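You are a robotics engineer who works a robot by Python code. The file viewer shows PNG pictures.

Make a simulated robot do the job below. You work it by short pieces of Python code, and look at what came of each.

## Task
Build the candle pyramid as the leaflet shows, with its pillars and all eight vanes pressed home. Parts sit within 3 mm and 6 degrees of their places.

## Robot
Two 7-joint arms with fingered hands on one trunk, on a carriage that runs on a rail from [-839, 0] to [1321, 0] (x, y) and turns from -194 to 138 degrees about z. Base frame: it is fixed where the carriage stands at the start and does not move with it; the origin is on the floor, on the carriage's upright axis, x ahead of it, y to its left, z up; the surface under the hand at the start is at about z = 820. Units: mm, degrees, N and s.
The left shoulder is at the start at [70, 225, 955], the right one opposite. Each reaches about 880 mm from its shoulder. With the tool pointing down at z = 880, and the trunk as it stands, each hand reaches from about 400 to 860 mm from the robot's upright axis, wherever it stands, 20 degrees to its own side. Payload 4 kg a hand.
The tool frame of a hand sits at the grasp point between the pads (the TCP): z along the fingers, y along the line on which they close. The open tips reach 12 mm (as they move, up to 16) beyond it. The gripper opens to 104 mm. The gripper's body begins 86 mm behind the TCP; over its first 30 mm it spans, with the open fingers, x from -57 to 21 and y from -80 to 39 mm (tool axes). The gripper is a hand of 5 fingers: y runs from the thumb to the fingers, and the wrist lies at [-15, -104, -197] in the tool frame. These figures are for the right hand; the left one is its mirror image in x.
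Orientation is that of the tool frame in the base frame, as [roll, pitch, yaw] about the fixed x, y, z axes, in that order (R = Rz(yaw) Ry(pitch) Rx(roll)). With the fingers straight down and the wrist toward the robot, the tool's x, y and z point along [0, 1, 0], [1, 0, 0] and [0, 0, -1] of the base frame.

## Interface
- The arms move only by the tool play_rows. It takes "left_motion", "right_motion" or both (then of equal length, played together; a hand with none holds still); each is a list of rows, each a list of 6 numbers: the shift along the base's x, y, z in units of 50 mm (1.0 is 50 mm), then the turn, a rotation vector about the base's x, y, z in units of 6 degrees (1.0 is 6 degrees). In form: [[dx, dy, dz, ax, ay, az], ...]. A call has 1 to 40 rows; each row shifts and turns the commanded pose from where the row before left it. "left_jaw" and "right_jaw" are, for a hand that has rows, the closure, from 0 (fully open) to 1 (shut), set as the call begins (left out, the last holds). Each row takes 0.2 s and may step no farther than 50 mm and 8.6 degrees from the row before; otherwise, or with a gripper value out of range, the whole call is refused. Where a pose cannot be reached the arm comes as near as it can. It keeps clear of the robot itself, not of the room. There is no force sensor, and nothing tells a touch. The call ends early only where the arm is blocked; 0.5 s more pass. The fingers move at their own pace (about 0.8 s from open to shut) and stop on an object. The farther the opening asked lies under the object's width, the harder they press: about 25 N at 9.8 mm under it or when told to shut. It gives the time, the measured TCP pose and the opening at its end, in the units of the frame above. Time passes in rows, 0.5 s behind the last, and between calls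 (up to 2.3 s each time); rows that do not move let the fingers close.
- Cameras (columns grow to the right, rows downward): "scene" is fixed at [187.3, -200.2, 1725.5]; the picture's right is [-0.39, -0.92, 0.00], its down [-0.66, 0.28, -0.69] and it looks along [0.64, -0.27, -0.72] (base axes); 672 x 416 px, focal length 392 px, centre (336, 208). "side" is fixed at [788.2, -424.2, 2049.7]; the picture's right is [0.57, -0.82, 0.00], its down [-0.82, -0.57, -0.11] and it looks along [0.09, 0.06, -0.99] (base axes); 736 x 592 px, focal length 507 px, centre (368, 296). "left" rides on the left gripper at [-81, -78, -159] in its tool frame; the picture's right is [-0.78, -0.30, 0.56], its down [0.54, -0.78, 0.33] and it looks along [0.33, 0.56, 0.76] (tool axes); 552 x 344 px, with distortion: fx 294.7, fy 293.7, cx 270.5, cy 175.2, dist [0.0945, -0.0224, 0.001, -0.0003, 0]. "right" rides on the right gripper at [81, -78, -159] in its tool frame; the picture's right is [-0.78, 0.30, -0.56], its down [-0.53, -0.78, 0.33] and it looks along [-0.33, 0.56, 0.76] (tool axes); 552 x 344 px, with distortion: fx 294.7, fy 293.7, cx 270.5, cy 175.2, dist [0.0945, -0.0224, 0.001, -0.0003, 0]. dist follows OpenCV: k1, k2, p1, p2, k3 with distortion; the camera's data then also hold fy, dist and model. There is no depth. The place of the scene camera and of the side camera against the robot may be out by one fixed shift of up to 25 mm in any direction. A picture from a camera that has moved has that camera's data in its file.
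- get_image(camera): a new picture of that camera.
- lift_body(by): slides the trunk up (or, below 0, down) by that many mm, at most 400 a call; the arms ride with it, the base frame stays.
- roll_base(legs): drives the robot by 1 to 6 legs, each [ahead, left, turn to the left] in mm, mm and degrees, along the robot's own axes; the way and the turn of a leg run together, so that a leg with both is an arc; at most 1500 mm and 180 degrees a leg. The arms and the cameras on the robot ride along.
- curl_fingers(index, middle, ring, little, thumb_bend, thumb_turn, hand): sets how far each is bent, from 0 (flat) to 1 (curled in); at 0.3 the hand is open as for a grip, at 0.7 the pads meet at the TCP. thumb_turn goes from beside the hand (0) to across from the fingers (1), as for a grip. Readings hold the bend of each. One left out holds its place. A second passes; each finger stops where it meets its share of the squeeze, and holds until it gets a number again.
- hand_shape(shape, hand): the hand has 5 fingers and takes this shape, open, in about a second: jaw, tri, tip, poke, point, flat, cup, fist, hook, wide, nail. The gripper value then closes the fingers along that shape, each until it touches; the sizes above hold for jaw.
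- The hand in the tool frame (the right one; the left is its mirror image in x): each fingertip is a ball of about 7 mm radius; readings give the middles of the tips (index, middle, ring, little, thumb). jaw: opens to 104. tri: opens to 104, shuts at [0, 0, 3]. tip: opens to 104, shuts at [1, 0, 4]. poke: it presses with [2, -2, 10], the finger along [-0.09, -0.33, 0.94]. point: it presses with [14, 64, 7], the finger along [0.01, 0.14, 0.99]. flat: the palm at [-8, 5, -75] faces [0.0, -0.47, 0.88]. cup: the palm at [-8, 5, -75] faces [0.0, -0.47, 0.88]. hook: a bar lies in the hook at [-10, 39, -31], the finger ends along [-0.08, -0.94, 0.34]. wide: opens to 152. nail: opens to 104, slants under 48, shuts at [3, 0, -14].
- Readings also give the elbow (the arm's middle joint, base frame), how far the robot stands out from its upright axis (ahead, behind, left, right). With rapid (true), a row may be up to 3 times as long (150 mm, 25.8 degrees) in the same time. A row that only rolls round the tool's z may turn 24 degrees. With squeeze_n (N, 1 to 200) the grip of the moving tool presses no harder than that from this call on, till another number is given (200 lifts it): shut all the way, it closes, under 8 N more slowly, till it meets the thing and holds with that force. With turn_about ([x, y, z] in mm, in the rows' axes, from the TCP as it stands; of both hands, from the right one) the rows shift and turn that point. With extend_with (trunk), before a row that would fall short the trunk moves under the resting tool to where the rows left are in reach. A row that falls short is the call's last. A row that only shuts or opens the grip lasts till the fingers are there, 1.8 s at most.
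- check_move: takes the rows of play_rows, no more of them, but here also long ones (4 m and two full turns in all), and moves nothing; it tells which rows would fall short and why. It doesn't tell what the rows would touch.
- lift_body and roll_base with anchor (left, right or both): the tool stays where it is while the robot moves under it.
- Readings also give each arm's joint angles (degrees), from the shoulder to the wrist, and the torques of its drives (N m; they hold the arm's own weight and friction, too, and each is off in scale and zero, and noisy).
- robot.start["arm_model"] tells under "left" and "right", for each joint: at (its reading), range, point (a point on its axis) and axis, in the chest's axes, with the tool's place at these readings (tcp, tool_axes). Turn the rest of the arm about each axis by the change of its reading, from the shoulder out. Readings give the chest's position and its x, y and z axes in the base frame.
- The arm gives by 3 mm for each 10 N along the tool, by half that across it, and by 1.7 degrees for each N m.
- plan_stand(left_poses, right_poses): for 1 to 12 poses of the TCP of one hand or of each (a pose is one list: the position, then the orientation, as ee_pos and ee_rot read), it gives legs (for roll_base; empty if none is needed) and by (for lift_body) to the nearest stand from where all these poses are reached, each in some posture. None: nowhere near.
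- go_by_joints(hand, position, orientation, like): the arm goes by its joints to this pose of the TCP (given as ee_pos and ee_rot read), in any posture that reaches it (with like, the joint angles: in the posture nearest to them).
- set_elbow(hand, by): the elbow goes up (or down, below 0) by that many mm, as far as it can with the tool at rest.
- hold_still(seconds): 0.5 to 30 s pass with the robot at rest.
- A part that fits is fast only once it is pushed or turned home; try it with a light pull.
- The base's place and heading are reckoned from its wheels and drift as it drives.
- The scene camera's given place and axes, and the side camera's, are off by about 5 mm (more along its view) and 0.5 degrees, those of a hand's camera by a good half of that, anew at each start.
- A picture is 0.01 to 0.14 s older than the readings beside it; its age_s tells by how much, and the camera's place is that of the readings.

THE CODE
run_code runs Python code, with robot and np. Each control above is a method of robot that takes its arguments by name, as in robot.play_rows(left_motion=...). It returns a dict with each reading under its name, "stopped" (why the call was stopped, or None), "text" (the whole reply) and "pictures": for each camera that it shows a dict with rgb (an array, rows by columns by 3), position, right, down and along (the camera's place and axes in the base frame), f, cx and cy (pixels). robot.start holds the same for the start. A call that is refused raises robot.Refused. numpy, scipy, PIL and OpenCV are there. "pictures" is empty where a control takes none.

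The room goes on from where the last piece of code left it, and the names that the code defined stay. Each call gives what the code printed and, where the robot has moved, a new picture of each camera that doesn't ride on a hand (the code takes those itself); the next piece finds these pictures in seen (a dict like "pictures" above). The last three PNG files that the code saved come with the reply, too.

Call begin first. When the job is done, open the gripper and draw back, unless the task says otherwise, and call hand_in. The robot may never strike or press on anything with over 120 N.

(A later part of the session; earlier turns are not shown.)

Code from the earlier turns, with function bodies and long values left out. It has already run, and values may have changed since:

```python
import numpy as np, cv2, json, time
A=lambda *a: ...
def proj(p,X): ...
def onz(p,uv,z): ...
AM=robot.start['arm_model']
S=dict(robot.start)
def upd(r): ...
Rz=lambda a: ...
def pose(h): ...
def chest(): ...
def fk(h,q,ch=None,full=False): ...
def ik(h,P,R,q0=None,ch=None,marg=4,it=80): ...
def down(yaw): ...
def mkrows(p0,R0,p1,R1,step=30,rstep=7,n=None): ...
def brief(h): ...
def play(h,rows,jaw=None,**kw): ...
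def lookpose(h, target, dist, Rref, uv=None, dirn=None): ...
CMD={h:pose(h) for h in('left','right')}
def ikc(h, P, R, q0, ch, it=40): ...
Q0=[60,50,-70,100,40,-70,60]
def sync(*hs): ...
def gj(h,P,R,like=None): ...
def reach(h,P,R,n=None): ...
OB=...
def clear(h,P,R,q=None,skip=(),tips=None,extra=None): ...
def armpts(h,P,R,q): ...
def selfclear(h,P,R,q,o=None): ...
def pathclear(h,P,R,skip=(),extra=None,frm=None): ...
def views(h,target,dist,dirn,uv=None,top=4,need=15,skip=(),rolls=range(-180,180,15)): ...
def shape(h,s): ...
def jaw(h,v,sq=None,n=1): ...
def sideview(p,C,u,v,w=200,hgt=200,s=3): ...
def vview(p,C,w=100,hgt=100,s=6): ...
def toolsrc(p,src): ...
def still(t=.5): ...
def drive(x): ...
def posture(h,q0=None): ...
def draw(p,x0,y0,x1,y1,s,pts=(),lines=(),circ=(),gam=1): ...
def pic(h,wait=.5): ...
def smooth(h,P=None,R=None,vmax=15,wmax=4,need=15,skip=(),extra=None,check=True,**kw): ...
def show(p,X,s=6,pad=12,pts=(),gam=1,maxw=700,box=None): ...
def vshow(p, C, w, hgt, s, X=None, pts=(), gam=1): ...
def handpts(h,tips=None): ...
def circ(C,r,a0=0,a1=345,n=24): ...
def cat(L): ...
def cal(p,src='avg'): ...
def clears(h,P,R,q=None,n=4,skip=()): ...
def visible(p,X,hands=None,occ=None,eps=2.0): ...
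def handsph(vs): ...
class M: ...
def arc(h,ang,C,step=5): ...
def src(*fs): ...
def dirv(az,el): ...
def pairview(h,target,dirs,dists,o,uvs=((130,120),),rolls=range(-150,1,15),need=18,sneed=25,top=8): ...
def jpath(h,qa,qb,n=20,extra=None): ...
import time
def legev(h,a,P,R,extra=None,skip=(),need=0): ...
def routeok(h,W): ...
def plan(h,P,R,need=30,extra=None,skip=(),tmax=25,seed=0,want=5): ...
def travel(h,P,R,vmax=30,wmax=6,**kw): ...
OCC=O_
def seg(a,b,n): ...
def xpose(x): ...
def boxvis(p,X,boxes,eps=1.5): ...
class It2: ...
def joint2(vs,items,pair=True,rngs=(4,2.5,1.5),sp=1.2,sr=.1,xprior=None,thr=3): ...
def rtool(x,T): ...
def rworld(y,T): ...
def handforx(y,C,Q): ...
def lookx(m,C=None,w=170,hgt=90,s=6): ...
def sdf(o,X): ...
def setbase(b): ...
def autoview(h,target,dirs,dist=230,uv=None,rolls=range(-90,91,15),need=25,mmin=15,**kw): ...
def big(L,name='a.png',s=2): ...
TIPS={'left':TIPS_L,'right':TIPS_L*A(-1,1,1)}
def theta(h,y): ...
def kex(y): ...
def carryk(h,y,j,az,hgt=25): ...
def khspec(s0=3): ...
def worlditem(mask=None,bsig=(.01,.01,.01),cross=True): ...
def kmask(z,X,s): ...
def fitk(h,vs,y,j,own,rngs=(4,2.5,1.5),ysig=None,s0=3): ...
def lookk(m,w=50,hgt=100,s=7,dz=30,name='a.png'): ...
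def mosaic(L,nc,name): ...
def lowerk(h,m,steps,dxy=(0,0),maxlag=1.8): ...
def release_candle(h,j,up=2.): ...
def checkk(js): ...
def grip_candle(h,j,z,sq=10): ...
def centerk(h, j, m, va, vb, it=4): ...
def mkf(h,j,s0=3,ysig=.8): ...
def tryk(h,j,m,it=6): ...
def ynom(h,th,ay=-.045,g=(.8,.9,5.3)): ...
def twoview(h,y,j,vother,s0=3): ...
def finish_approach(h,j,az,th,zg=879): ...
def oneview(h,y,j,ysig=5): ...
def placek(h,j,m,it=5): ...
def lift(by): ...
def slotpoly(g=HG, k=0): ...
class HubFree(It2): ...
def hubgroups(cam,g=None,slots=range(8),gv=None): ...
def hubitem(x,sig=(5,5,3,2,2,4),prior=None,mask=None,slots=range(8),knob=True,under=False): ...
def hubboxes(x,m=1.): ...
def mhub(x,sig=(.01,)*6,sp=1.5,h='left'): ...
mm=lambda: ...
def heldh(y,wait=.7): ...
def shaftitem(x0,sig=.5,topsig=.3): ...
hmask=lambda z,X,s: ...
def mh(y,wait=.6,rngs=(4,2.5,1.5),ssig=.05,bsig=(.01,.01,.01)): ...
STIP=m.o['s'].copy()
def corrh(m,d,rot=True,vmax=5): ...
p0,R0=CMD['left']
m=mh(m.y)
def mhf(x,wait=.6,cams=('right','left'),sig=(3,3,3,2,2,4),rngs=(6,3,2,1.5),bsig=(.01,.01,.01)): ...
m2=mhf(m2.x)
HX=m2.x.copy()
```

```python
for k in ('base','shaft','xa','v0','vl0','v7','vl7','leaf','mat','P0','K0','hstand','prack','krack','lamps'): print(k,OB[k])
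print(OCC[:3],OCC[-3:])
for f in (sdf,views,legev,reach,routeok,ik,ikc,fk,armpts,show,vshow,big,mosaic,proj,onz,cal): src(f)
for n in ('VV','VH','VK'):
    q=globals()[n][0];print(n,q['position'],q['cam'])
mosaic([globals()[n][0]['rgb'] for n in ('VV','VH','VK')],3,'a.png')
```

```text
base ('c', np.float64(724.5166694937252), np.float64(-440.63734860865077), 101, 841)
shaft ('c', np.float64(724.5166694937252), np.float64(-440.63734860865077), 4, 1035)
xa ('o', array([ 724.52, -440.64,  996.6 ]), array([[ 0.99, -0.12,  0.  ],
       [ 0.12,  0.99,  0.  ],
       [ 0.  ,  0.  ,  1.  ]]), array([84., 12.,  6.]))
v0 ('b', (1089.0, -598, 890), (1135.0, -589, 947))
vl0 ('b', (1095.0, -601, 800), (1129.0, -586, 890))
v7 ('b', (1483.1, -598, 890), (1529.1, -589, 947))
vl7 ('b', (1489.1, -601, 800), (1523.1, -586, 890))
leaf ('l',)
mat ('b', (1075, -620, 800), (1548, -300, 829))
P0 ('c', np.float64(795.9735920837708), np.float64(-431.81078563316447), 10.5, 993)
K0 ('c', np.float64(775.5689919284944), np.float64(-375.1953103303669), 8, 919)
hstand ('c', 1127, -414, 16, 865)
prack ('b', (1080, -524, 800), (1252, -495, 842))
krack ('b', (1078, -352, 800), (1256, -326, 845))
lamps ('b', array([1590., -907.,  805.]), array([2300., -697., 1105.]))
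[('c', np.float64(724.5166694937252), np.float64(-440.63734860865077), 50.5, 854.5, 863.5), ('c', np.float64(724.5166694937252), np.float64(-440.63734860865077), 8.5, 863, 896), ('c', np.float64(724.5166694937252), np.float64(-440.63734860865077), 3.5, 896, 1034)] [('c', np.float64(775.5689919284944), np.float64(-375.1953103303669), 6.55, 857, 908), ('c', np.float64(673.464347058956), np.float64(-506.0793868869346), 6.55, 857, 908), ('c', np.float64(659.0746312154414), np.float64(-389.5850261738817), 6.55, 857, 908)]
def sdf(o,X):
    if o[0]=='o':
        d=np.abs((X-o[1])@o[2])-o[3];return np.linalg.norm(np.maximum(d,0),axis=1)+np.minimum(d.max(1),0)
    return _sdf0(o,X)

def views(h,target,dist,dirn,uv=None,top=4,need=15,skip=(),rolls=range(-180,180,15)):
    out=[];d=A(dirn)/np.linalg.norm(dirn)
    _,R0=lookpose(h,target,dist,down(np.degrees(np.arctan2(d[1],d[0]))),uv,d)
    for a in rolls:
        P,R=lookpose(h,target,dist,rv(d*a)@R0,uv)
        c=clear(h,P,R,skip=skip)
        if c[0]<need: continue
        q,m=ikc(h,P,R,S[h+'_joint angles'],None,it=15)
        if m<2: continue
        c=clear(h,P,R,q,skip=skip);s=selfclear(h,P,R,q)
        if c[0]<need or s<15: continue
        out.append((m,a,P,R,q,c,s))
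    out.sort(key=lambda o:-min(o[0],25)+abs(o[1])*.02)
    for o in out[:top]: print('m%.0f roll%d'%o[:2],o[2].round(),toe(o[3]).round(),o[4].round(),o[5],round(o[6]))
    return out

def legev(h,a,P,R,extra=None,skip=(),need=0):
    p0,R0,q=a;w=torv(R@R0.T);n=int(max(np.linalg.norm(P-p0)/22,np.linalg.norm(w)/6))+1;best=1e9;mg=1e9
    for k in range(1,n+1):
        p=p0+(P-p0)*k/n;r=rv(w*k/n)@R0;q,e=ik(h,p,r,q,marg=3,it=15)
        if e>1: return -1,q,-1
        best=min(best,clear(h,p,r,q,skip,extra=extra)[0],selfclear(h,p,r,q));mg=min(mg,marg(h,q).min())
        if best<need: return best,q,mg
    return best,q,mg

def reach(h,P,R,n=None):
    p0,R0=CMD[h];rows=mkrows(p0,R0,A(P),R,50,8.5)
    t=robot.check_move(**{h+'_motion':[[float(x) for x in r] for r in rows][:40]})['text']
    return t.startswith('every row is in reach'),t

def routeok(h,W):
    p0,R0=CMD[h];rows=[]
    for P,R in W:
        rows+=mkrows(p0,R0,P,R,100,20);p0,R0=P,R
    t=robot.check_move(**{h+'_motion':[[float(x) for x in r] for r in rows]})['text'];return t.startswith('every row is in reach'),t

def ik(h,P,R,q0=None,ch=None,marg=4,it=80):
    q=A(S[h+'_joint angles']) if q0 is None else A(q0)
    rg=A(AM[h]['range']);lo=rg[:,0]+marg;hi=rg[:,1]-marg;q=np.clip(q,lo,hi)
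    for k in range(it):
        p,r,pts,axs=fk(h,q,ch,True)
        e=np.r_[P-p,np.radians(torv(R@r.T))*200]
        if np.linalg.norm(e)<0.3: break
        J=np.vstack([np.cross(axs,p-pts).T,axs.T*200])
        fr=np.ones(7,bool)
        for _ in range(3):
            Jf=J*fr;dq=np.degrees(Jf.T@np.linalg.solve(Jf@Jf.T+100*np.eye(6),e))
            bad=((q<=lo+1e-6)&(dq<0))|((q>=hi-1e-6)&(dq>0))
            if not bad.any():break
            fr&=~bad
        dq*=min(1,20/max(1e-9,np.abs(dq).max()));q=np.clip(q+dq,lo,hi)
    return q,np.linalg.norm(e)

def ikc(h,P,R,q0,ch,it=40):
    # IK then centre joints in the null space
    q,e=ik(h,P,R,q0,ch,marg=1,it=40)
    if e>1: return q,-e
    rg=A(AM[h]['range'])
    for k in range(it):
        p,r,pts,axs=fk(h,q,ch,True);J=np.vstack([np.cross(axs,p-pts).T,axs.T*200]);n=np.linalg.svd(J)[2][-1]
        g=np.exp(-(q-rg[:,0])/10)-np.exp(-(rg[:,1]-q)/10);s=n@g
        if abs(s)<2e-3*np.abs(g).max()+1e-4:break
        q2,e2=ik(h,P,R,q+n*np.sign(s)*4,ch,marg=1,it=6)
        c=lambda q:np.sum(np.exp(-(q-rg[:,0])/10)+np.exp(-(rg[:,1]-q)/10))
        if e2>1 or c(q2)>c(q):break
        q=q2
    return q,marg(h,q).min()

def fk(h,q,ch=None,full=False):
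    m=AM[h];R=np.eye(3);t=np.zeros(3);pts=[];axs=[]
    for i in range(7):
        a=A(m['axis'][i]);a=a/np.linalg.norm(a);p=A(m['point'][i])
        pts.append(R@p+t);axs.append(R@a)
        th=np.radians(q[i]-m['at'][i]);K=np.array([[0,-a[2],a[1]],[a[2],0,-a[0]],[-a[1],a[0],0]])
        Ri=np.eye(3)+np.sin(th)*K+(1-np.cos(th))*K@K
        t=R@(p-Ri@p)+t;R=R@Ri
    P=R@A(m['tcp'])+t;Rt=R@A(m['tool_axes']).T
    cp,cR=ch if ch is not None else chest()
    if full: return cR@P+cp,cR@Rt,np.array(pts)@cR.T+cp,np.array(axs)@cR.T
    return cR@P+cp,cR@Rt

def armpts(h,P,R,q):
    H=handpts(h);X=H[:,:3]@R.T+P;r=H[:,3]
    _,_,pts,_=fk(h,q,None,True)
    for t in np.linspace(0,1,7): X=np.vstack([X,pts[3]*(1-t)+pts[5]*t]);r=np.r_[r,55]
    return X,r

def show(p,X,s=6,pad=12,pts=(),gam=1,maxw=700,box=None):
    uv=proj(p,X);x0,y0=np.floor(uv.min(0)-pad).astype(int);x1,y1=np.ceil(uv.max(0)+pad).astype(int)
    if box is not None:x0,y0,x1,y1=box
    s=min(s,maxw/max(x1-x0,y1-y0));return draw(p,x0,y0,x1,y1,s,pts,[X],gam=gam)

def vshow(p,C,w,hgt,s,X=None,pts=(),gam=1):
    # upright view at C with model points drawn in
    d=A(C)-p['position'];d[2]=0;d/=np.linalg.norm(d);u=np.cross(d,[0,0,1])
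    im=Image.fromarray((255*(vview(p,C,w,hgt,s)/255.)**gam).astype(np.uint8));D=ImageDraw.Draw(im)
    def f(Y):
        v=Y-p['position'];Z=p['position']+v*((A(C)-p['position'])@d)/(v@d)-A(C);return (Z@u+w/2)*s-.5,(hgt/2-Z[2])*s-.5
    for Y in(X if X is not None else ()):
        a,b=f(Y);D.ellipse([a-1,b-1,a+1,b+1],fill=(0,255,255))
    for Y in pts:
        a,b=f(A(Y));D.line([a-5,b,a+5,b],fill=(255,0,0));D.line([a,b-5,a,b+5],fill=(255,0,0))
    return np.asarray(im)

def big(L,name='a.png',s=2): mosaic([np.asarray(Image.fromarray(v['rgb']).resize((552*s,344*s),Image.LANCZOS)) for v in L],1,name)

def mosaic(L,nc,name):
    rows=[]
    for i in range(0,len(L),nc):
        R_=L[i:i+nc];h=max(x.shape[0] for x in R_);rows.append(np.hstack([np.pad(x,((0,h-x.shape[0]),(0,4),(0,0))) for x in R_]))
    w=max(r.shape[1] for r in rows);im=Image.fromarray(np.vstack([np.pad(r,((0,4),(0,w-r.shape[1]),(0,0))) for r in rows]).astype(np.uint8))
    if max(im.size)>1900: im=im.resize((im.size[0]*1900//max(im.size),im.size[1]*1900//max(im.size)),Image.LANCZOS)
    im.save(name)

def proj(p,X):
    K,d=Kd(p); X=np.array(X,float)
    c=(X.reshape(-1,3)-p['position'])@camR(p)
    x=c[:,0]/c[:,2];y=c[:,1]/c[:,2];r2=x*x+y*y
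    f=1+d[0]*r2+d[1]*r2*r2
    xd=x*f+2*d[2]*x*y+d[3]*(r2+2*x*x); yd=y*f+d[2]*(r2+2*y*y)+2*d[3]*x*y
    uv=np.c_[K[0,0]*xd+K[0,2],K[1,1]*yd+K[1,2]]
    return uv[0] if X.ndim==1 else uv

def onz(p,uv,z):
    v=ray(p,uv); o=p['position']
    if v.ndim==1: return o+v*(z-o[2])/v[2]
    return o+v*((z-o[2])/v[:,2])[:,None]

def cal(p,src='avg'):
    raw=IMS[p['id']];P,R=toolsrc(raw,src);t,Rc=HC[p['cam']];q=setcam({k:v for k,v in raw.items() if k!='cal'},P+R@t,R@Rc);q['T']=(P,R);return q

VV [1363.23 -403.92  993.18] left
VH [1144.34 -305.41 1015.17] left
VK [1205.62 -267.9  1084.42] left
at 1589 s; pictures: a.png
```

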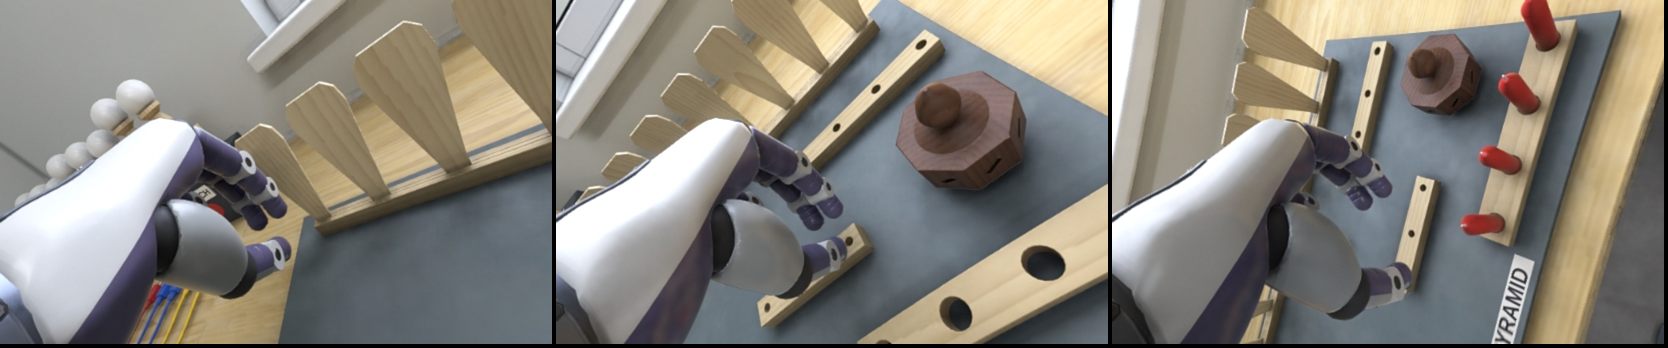

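```python
def obhub(x):
    OB['hub']=('o',A(x[0],x[1],x[2]-14),Rz(x[5]),A(31,31,15.));OB['hub2']=('o',A(x[0],x[1],x[2]-14),Rz(x[5]+45),A(31,31,15.));OB['knob']=('o',A(x[0],x[1],x[2]+16),Rz(x[5]),A(11,11,16.))
obhub(HX)
a=np.radians(np.arange(0,360,5))
for r in (130,140,150):
    print(r,[round(float(sdf(OB['leaf'],np.c_[HX[0]+r*np.cos(a),HX[1]+r*np.sin(a),np.full(len(a),z)]).min()),1) for z in (1018,1032,1046)])
print(chest()[0],[S[k] for k in S if 'base' in k or 'trunk' in k][:4]);print(AM['left']['range'])
print(brief('left'));print(brief('right'));print(A(S['left_fingertips']));print(TIPS.keys() if isinstance(TIPS,dict) else TIPS)
print(fk('left',S['left_joint angles'],None,True)[2])
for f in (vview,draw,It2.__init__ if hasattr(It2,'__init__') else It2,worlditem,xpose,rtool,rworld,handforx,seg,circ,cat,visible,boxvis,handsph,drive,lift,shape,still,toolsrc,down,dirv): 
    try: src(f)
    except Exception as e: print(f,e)
```

```text
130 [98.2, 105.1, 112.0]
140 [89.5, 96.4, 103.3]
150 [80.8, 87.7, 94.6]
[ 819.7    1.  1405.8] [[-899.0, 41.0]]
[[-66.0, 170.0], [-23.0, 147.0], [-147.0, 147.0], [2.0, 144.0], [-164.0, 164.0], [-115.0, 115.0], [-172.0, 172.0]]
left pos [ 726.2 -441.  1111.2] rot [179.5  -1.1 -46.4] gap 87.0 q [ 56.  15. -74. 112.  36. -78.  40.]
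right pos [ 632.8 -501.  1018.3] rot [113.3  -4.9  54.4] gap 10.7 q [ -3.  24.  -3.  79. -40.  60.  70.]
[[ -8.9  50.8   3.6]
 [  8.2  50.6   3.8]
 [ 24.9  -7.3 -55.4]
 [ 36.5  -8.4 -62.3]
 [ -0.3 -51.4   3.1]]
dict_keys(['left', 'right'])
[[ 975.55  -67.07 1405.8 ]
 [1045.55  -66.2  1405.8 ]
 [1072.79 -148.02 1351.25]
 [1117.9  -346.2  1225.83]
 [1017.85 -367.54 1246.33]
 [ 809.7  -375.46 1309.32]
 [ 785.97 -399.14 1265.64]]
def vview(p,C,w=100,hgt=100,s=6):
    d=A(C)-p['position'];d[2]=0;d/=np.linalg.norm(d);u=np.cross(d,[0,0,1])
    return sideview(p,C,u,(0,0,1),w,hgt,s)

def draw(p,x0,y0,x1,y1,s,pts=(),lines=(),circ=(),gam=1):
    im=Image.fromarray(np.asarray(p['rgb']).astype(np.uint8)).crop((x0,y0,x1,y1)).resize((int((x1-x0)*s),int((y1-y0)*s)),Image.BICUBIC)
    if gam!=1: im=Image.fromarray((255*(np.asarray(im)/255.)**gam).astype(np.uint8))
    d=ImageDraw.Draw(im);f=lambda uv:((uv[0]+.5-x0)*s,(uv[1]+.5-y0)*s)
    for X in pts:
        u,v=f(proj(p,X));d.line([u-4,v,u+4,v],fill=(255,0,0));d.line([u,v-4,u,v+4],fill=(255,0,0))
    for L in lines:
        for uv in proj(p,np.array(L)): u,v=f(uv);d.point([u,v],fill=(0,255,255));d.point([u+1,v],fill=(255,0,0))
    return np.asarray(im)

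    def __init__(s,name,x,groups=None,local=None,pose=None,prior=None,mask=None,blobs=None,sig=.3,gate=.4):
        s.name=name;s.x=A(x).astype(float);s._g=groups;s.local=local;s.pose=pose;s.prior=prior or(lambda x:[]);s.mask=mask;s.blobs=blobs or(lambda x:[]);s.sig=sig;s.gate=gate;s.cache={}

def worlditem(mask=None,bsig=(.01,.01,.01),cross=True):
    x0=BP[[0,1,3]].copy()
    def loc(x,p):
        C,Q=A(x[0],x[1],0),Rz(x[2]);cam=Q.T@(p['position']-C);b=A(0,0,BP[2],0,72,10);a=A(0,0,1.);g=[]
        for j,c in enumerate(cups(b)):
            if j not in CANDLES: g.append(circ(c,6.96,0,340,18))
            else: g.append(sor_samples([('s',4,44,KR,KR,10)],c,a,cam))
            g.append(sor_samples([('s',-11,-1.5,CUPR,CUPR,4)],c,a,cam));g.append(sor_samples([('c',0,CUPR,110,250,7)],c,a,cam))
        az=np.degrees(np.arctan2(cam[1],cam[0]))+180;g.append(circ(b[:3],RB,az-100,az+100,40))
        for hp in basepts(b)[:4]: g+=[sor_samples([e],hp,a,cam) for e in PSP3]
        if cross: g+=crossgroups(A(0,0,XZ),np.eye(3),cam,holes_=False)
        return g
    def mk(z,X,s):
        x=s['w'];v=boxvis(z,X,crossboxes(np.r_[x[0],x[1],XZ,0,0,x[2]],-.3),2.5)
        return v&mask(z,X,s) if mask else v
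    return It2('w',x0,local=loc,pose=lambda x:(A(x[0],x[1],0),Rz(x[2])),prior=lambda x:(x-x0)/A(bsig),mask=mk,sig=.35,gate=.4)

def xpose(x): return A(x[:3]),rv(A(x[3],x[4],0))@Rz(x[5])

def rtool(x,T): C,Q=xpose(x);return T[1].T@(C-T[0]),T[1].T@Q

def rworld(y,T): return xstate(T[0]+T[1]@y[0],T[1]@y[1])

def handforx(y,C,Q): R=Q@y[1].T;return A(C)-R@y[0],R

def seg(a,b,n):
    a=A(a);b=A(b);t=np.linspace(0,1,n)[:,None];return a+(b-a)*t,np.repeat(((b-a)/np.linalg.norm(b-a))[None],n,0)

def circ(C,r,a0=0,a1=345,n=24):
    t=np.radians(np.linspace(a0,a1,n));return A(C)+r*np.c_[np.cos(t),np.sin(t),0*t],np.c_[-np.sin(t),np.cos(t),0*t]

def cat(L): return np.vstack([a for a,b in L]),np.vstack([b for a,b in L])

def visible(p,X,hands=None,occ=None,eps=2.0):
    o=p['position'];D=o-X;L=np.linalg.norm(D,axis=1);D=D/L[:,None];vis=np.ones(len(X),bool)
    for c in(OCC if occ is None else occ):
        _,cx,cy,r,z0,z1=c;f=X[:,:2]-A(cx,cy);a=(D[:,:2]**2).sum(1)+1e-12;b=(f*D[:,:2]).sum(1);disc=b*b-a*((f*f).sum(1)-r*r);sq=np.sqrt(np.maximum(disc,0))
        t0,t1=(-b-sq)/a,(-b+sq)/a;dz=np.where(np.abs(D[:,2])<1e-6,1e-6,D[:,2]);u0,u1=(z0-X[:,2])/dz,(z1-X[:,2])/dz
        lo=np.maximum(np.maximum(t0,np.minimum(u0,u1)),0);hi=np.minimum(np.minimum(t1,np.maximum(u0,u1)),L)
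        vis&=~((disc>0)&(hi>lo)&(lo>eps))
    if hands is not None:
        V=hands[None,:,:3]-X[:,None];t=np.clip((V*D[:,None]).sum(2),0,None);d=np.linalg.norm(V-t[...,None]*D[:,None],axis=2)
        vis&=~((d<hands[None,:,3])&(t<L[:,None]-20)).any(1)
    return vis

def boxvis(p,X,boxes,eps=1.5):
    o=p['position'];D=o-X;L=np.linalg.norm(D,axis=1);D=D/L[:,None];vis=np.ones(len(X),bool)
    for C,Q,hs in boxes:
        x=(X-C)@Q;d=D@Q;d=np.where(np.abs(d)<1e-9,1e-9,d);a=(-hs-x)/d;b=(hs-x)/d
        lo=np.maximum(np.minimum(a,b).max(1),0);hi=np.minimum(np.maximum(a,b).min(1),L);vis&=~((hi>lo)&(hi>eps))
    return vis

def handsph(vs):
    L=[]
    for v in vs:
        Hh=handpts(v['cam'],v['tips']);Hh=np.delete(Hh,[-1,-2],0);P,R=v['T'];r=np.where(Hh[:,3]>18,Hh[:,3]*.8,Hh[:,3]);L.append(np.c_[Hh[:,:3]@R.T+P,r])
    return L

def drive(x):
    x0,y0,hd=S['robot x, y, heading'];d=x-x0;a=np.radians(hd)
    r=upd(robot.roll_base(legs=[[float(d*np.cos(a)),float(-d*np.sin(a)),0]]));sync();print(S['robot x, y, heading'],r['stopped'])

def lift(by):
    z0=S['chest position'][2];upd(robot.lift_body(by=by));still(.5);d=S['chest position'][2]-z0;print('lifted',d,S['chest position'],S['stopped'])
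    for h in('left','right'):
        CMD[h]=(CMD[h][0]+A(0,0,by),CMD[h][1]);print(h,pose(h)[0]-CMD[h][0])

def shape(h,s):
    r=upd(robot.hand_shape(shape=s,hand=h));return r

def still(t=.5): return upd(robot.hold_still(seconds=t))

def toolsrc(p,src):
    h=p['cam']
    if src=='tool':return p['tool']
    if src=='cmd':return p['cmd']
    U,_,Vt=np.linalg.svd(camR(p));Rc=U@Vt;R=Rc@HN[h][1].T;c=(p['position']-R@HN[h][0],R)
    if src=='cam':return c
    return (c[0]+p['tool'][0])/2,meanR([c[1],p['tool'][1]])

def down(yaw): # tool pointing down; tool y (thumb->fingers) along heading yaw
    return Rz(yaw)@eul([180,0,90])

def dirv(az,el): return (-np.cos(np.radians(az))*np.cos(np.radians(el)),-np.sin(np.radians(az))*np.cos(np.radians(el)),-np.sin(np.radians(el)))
at 1589 s; pictures: none, as the robot has not moved
```

```python
jaw('left',.7,n=2)
va=autoview('left',A(1140,-593,890),[(90,25),(100,25),(80,25),(90,35),(110,30)],dist=215,uv=(390,130),need=22)
big([va])
```

```text
plan 21 clear 23 [[959.0, -511.0, 1135.0], [1178.0, -606.0, 983.0]] [ 41.  59. -77.  94. -13. -29.  19.]
left pos [1178.5 -607.   983.1] rot [-172.   -55.2  -62. ] gap 31.4 q [ 42.  59. -77.  95. -12. -29.  19.] (np.float64(23.6), 'v1')
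view (90, 35, 75) 50
at 1598 s; pictures: scene, side, a.png
```

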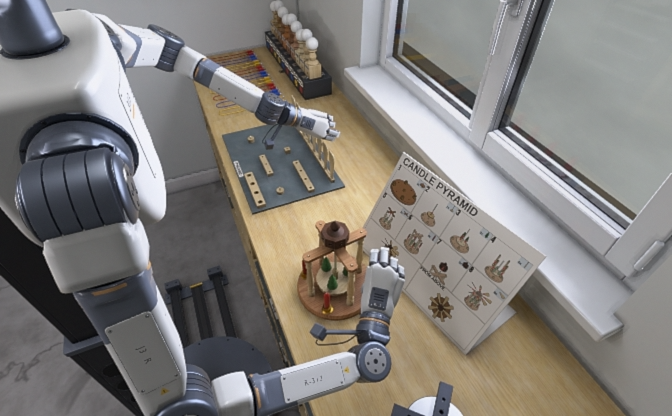

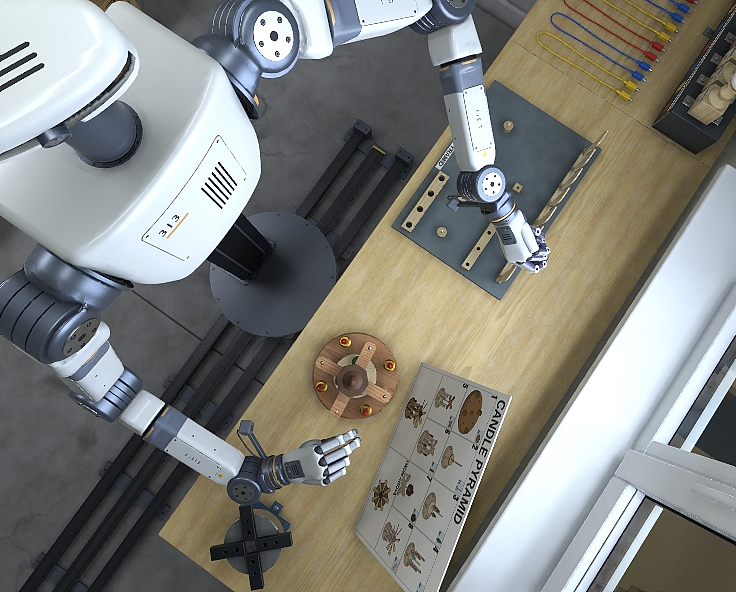

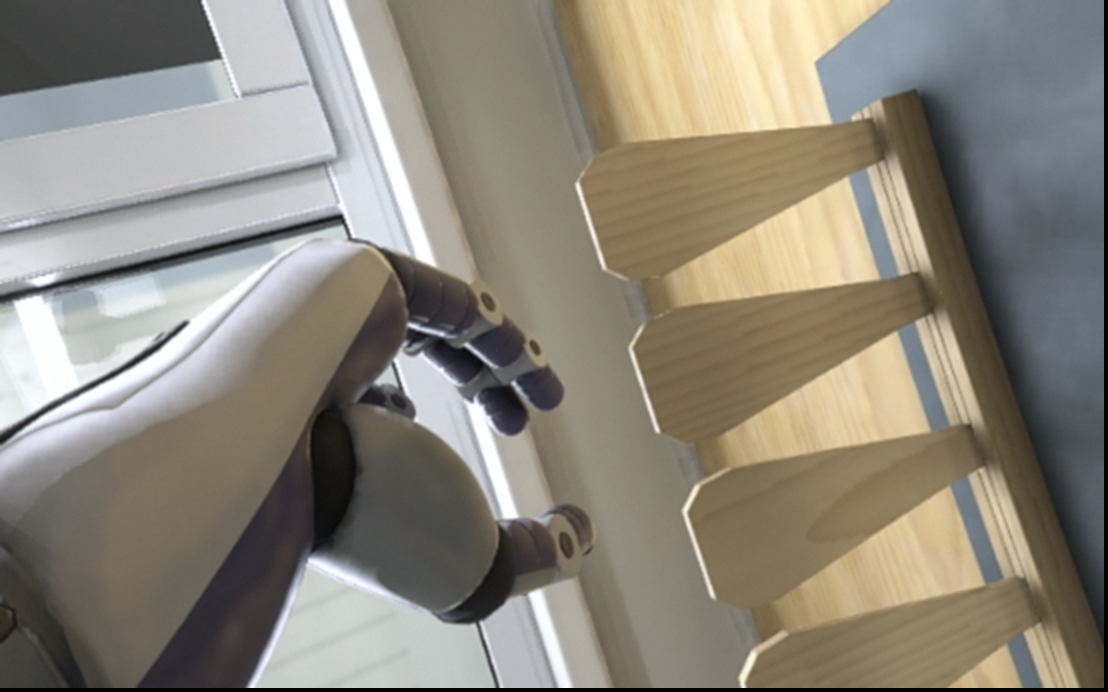

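```python
vb=autoview('left',A(1130,-593,885),[(140,35),(150,35),(135,40),(145,45),(130,35)],dist=200,uv=(400,130),need=25)
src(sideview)
mosaic([sideview(v,A(1140,-592,890),(-1,0,0),(0,0,1),130,130,6) for v in (va,vb)],2,'b.png');big([vb])
```

```text
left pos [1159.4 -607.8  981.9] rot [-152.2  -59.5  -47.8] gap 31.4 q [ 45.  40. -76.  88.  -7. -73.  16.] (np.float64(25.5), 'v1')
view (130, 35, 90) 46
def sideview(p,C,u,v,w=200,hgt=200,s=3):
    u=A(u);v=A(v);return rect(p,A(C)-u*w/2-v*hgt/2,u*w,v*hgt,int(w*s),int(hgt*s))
at 1601 s; pictures: scene, side, b.png, a.png
```

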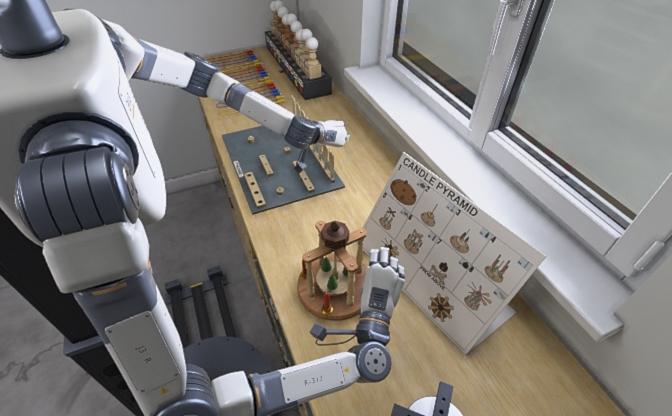

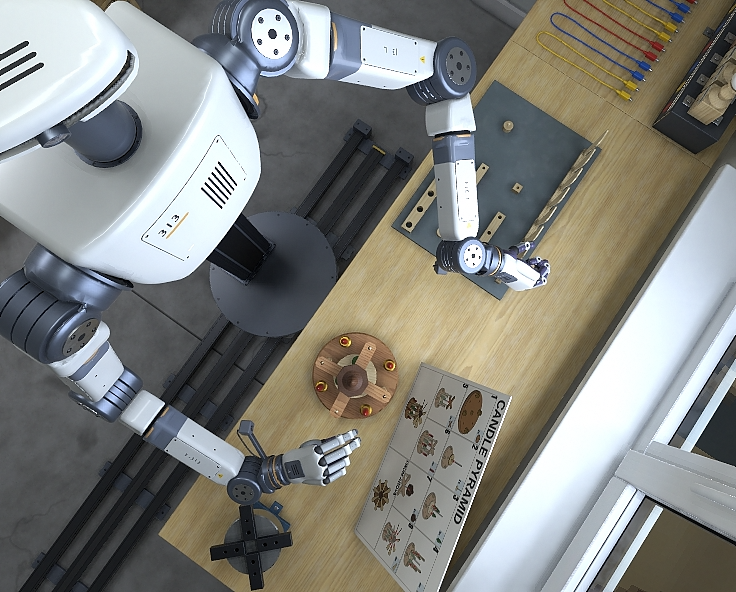

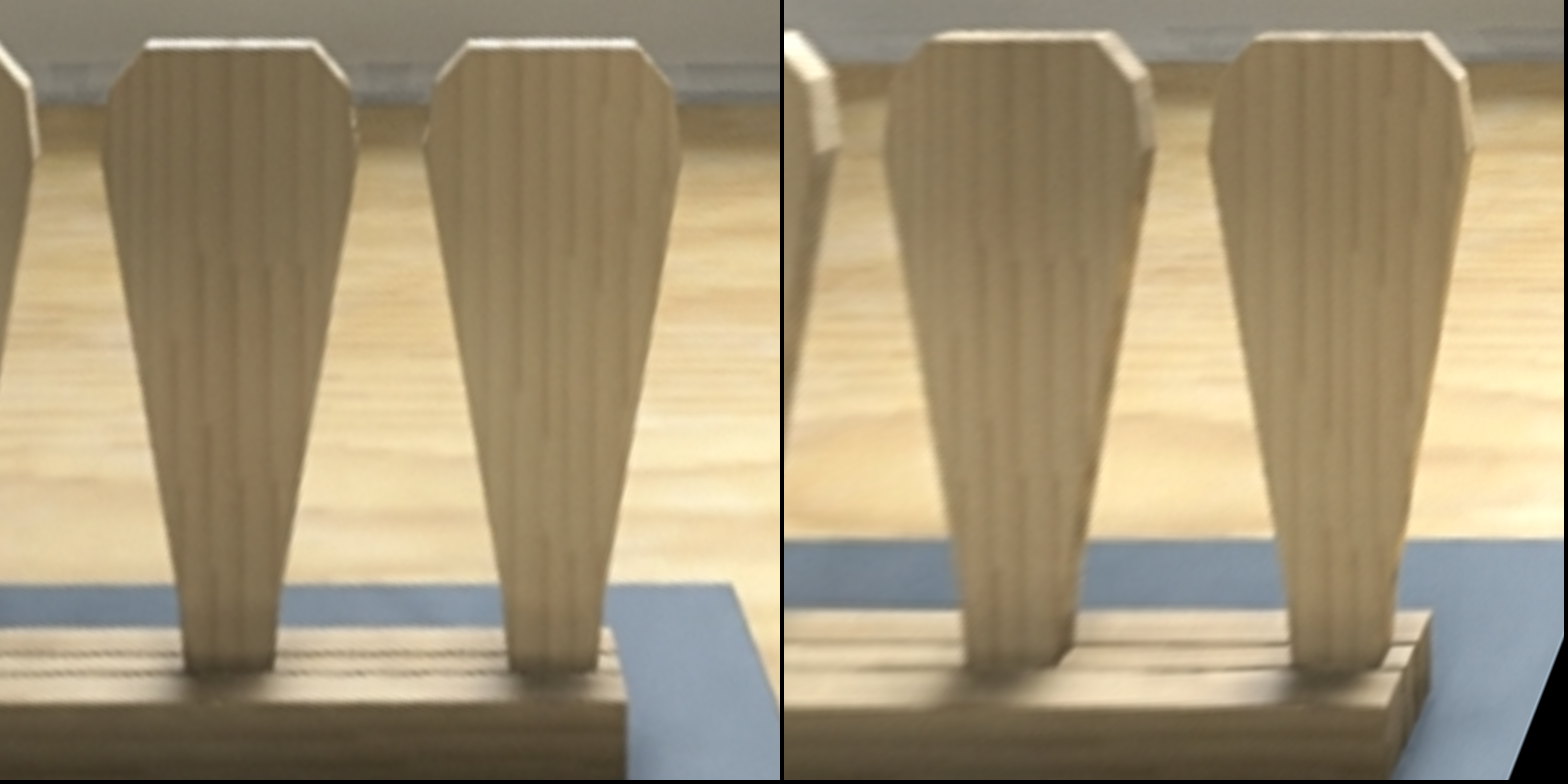

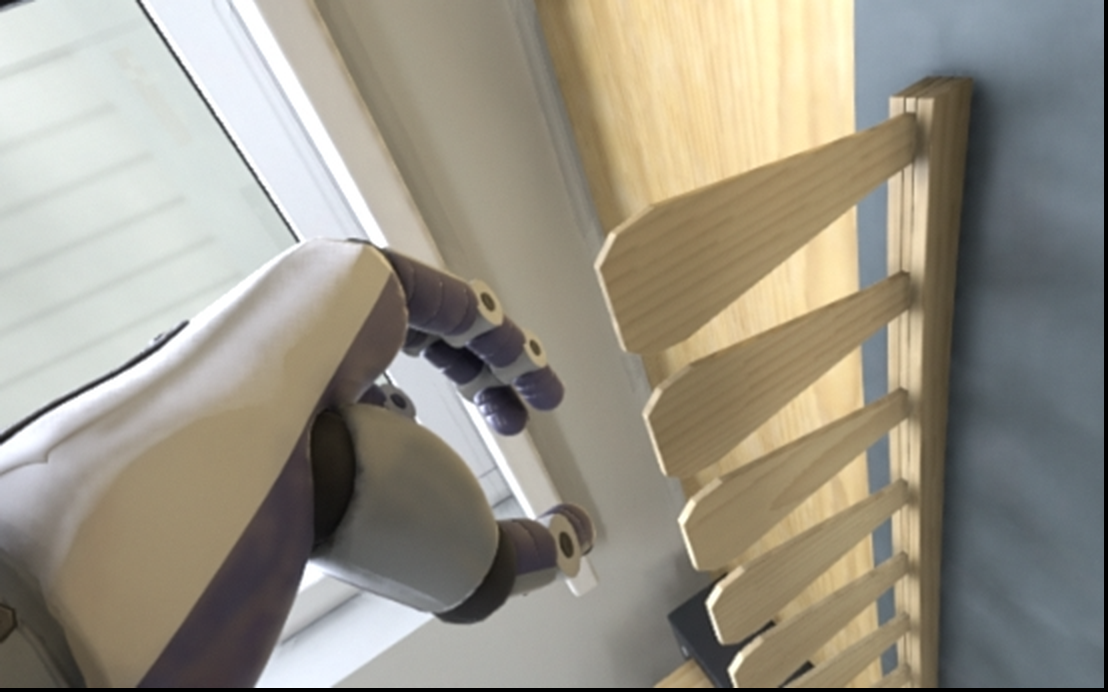

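```python
PH=35.
def slotframe(phi):
    er=A(np.cos(np.radians(phi)),np.sin(np.radians(phi)),0);t=np.cross([0,0,1.],er);c,s=np.cos(np.radians(PH)),np.sin(np.radians(PH));up=A(0,0,1.)
    return er,c*t+s*up,-s*t+c*up
def insR(phi):
    er,u,n=slotframe(phi);return np.c_[-u,n,-er]
HC_=A(HX[0],HX[1],HX[2]-14)
def chs(x,hd,z): 
    cp,cR=chest();return A(x,0,z),Rz(hd-S['robot x, y, heading'][2])@cR
def bestik(h,P,R,ch,seeds):
    o=[ikc(h,P,R,s,ch,it=25) for s in seeds];return max(o,key=lambda a:a[1])
SL=[A(20,30,-30,100,0,40,0),A(40,40,-70,95,-10,-30,20)];SR=[A(40,30,-60,100,20,-60,20)]
print(Q0,chest())
t0=time.time();res=[]
for x in (850,950,1050):
  for hd in (-90,-105):
    for z in (1406,1300,1200):
        ch=chs(x,hd,z)
        ml=[]
        for phi in (15,30,45):
            q,mg=bestik('left',HC_+slotframe(phi)[0]*72,insR(phi),ch,SL);ml.append((round(mg),q.round().astype(int).tolist()))
        mr=[round(bestik('right',HC_+A(0,0,28),down(yw),ch,SR)[1]) for yw in (-130,-100,-70,-40)]
        mk_=[round(bestik('left',A(xx,-593,885),down(-90),ch,SL[1:])[1]) for xx in (1112,1300,1490)]
        print(x,hd,z,[m_[0] for m_ in ml],ml[1][1],mr,mk_)
print(time.time()-t0)
```

```text
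[60, 50, -70, 100, 40, -70, 60] (array([ 821.3,    0.7, 1403.9]), array([[ 0.01,  1.  ,  0.  ],
       [-1.  ,  0.01,  0.  ],
       [ 0.  ,  0.  ,  1.  ]]))
850 -90 1406 [48, 45, 39] [11, 22, -72, 82, 46, 61, 12] [10, 15, 15, 20] [64, 62, -30]
850 -90 1300 [44, 39, 39] [13, 29, -71, 105, 60, 49, -3] [-3, 8, 8, 14] [49, 63, 35]
850 -90 1200 [27, 22, 22] [18, 32, -70, 122, 80, 42, -23] [16, 9, 9, 15] [40, 54, 50]
850 -105 1406 [55, 51, 43] [-3, 28, -57, 88, 45, 64, 9] [10, 26, 26, 32] [53, 71, -8]
850 -105 1300 [36, 32, 33] [0, 38, -60, 112, 60, 56, -8] [-7, 20, 20, 27] [38, 55, 45]
850 -105 1200 [18, 14, 16] [1, 41, -55, 130, 76, 47, -25] [28, 21, 21, 27] [29, 46, 42]
950 -90 1406 [35, 31, 24] [16, 8, -80, 71, 54, 63, 5] [2, 12, 15, 23] [56, 69, 44]
950 -90 1300 [42, 38, 30] [21, 15, -81, 95, 69, 53, -14] [9, 5, 8, 17] [49, 53, 64]
950 -90 1200 [35, 33, 28] [21, 15, -74, 111, 84, 43, -33] [9, 5, 9, 17] [40, 44, 68]
950 -105 1406 [46, 40, 31] [9, 17, -69, 80, 55, 66, -1] [13, 23, 25, 34] [52, 59, 54]
950 -105 1300 [43, 41, 37] [12, 24, -71, 103, 69, 58, -19] [21, 17, 19, 28] [37, 44, 8]
950 -105 1200 [26, 24, 28] [12, 25, -65, 120, 83, 49, -38] [21, 17, 20, 29] [28, 35, 34]
1050 -90 1406 [18, 14, 5] [21, -9, -87, 52, 60, 67, 3] [15, 15, 21, 31] [43, 64, 63]
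1050 -90 1300 [27, 22, 13] [26, -1, -87, 79, 75, 58, -17] [8, 8, 14, 25] [48, 48, 62]
1050 -90 1200 [29, 22, 14] [24, -1, -78, 96, 84, 46, -36] [9, 9, 15, 25] [44, 40, 53]
1050 -105 1406 [32, 26, 16] [19, 3, -81, 64, 66, 72, -6] [26, 25, 30, 41] [54, 53, 69]
1050 -105 1300 [40, 33, 23] [22, 10, -79, 89, 76, 63, -24] [20, 19, 25, 35] [41, 38, 54]
1050 -105 1200 [38, 31, 23] [18, 8, -68, 105, 83, 49, -41] [20, 19, 25, 36] [32, 29, 45]
16.412407875061035
at 1601 s; pictures: none, as the robot has not moved
```

```python
for x in (920,970,1020):
  for hd in (-112,-122):
    for z in (1400,1340):
        ch=chs(x,hd,z)
        ml=[]
        for phi in (15,30,45):
            q,mg=bestik('left',HC_+slotframe(phi)[0]*72,insR(phi),ch,SL);ml.append((round(mg),q.round().astype(int).tolist()))
        rr=[bestik('right',HC_+A(0,0,28),down(yw),ch,SR) for yw in (-130,-100,-70,-40)]
        mk_=[round(bestik('left',A(xx,-593,885),down(-90),ch,SL[1:])[1]) for xx in (1112,1300,1490)]
        print(x,hd,z,[m_[0] for m_ in ml],ml[1][1],[round(r[1]) for r in rr],rr[2][0].round(),mk_)
print(AM['right']['range']);print([ (k,S[k]) for k in S if 'stand' in k or 'out' in k]);print(S['text'][-900:] if 'text' in S else '')
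```

```text
920 -112 1400 [54, 47, 37] [-1, 24, -58, 87, 51, 66, 0] [12, 28, 30, 38] [ 64.  35. -85. 114.  42. -60.  43.] [47, 58, 48]
920 -112 1340 [44, 43, 41] [-1, 28, -59, 101, 58, 61, -10] [5, 24, 26, 35] [ 76.  36. -89. 118.  50. -61.  47.] [37, 49, 58]
920 -122 1400 [52, 46, 38] [-10, 26, -49, 91, 51, 69, -1] [26, 36, 38, 46] [ 65.  23. -86. 106.  46. -59.  36.] [42, 28, 42]
920 -122 1340 [40, 39, 42] [-10, 31, -50, 105, 57, 65, -11] [1, 32, 35, 44] [ 77.  23. -90. 109.  54. -59.  40.] [33, 43, 15]
970 -112 1400 [48, 41, 32] [5, 18, -64, 82, 55, 67, -4] [8, 28, 31, 40] [ 62.  42. -82. 113.  47. -56.  35.] [47, 53, 61]
970 -112 1340 [49, 46, 35] [6, 23, -65, 96, 62, 62, -14] [28, 24, 27, 37] [ 72.  43. -84. 117.  54. -59.  37.] [37, 44, 56]
970 -122 1400 [53, 45, 34] [-3, 22, -54, 87, 55, 69, -6] [30, 36, 40, 50] [ 64.  29. -84. 104.  50. -56.  28.] [41, 46, 33]
970 -122 1340 [44, 43, 38] [-3, 26, -55, 101, 61, 65, -16] [26, 32, 36, 46] [ 76.  30. -87. 108.  58. -57.  32.] [32, 42, 4]
1020 -112 1400 [42, 35, 25] [11, 12, -70, 76, 61, 69, -8] [30, 28, 33, 44] [ 59.  47. -76. 111.  53. -53.  24.] [48, 50, 65]
1020 -112 1340 [47, 39, 29] [13, 16, -70, 90, 67, 64, -18] [26, 25, 30, 40] [ 70.  49. -81. 114.  60. -56.  27.] [39, 41, 56]
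1020 -122 1400 [48, 40, 29] [4, 17, -60, 81, 59, 71, -10] [34, 37, 42, 53] [ 64.  33. -81. 102.  56. -53.  19.] [42, 47, 7]
1020 -122 1340 [48, 44, 32] [5, 21, -61, 95, 65, 66, -20] [32, 33, 38, 50] [ 73.  35. -82. 106.  63. -56.  21.] [33, 37, 12]
[[-66.0, 170.0], [-23.0, 147.0], [-147.0, 147.0], [2.0, 144.0], [-164.0, 164.0], [-115.0, 115.0], [-172.0, 172.0]]
[('stands out', [665.0, 228.0, 721.0, 1881.0]), ("right joints allow a turn about the tool's z of", [230.0, -360.0]), ('right hand out of reach, approached as far as the arm can', 'row 4 (row 4: joint 2 at its end (1 is at the shoulder); short by 9.0 mm and 0.0 degrees)'), ("left joints allow a turn about the tool's z of", [130.0, -120.0])]
taken
at 1601 s; pictures: none, as the robot has not moved
```

```python
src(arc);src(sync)
travel('left',A(1150,-540,1120),down(-90),need=22)
travel('right',A(560,-470,1160),down(-60),need=30)
print(S['right_elbow'],S['left_elbow'])
```

```text
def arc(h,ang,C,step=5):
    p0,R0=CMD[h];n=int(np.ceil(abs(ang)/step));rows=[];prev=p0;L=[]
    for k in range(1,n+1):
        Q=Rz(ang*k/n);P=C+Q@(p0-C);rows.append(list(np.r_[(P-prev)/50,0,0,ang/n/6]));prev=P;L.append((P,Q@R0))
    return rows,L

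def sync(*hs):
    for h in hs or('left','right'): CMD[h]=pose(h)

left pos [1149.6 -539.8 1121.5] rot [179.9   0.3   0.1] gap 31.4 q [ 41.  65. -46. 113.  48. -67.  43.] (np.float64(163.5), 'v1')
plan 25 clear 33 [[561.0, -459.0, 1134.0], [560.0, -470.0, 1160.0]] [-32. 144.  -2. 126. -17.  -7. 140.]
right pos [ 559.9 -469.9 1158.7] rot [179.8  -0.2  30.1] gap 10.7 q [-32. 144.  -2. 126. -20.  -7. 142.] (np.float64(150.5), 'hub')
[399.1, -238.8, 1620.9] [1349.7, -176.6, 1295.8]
at 1610 s; pictures: scene, side
```

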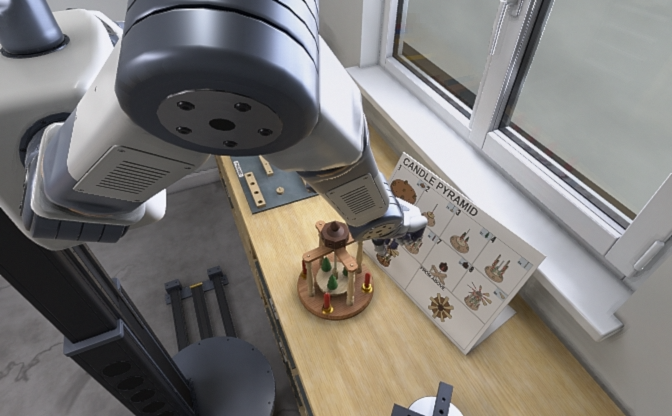

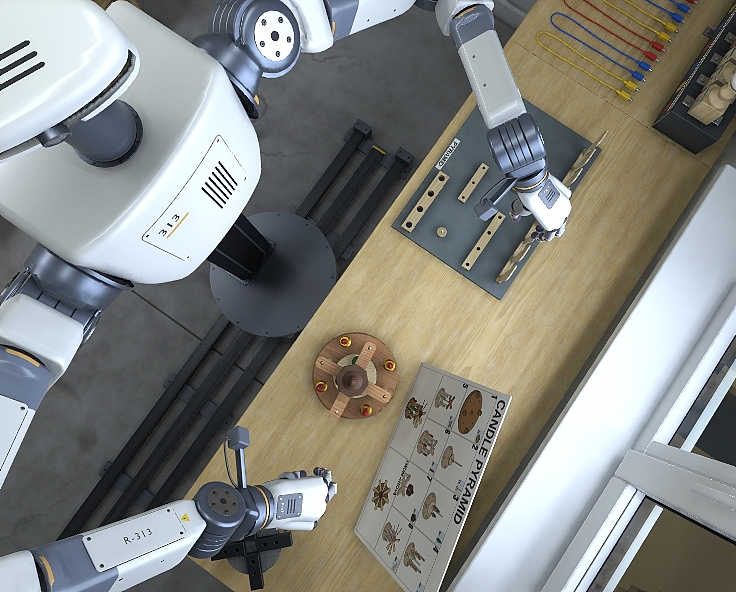

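```python
drive(970)
print(brief('right'),brief('left'))
q,mg=ikc('right',*CMD['right'],A(64,42,-82,113,47,-56,35),None);print(q,mg,jpath('right',S['right_joint angles'],q))
r=upd(robot.set_elbow(hand='right',by=-250));print(brief('right'),S['right_elbow'],r['stopped'])
```

```text
[975.1, 1.3, -89.2] None
right pos [ 707.6 -470.  1158.6] rot [-180.    -0.1   30.2] gap 10.7 q [-32. 144.  -2. 126. -19.  -7. 142.] left pos [1298.4 -540.7 1123.2] rot [-180.    -0.1   -0.1] gap 31.4 q [ 41.  65. -46. 113.  48. -67.  43.]
[ 68.49  78.24 -75.7  126.47  68.64 -52.43  23.42] 17.53053177366229 ((np.float64(71.0), 'knob'), 436, 1155)
right pos [ 711.  -469.5 1160.4] rot [-180.     0.1   30.2] gap 10.7 q [-50. 108.  36. 126.  70. -37.  32.] [429.8, -176.6, 1462.9] None
at 1614 s; pictures: scene, side
```

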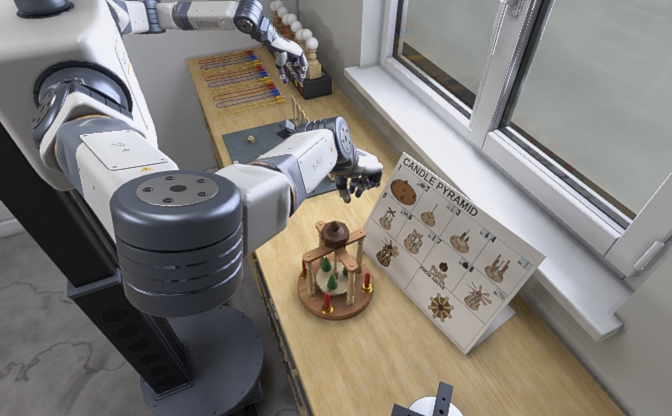

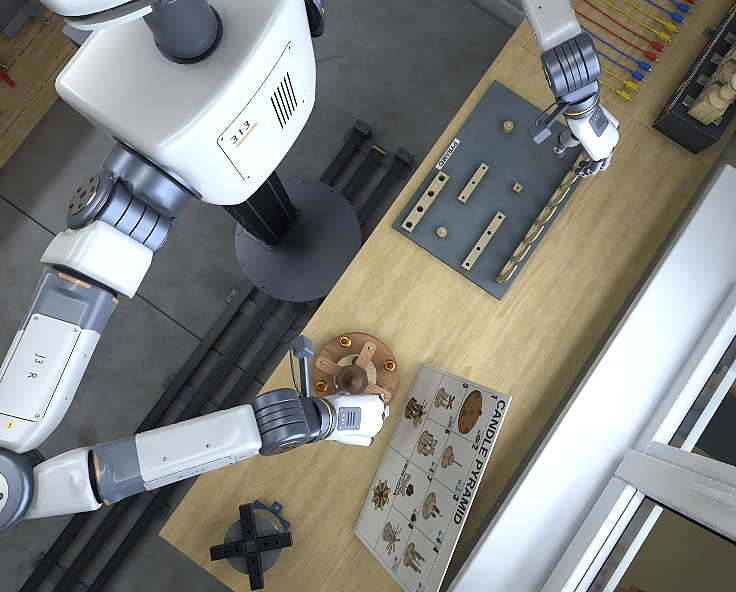

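```python
sync()
c0=A(975,1,0)
for h in ('left','right'):
    P,R=CMD[h];print(h,[clear(h,c0+Rz(a)@(P-c0),Rz(a)@R) for a in (-8,-16,-23)])
r=upd(robot.roll_base(legs=[[0,0,-22.5]]));still(.5);sync();print(S['robot x, y, heading'],r['stopped'],brief('right'),brief('left'))
P,R=A(620,-420,1150),down(-80)
q,mg=ikc('right',P,R,A(64,42,-82,113,47,-56,35),None);print(q,mg,jpath('right',S['right_joint angles'],q))
```

```text
left [(np.float64(163.4), 'v2'), (np.float64(164.2), 'v1'), (np.float64(163.8), 'leaf')]
right [(np.float64(85.2), 'knob'), (np.float64(135.3), 'knob'), (np.float64(181.0), 'hub2')]
[976.1, 0.7, -111.9] None right pos [ 550.8 -334.1 1159.2] rot [180.    0.1   7.7] gap 10.7 q [-50. 108.  36. 126.  70. -37.  32.] left pos [1068.9 -625.  1122. ] rot [179.9   0.  -22.5] gap 31.4 q [ 41.  65. -46. 113.  48. -67.  43.]
[ 72.89  58.11 -79.43 118.15  61.23 -58.3   32.72] 25.85238625660672 ((np.float64(97.9), 'knob'), 335, 1127)
at 1616 s; pictures: scene, side
```

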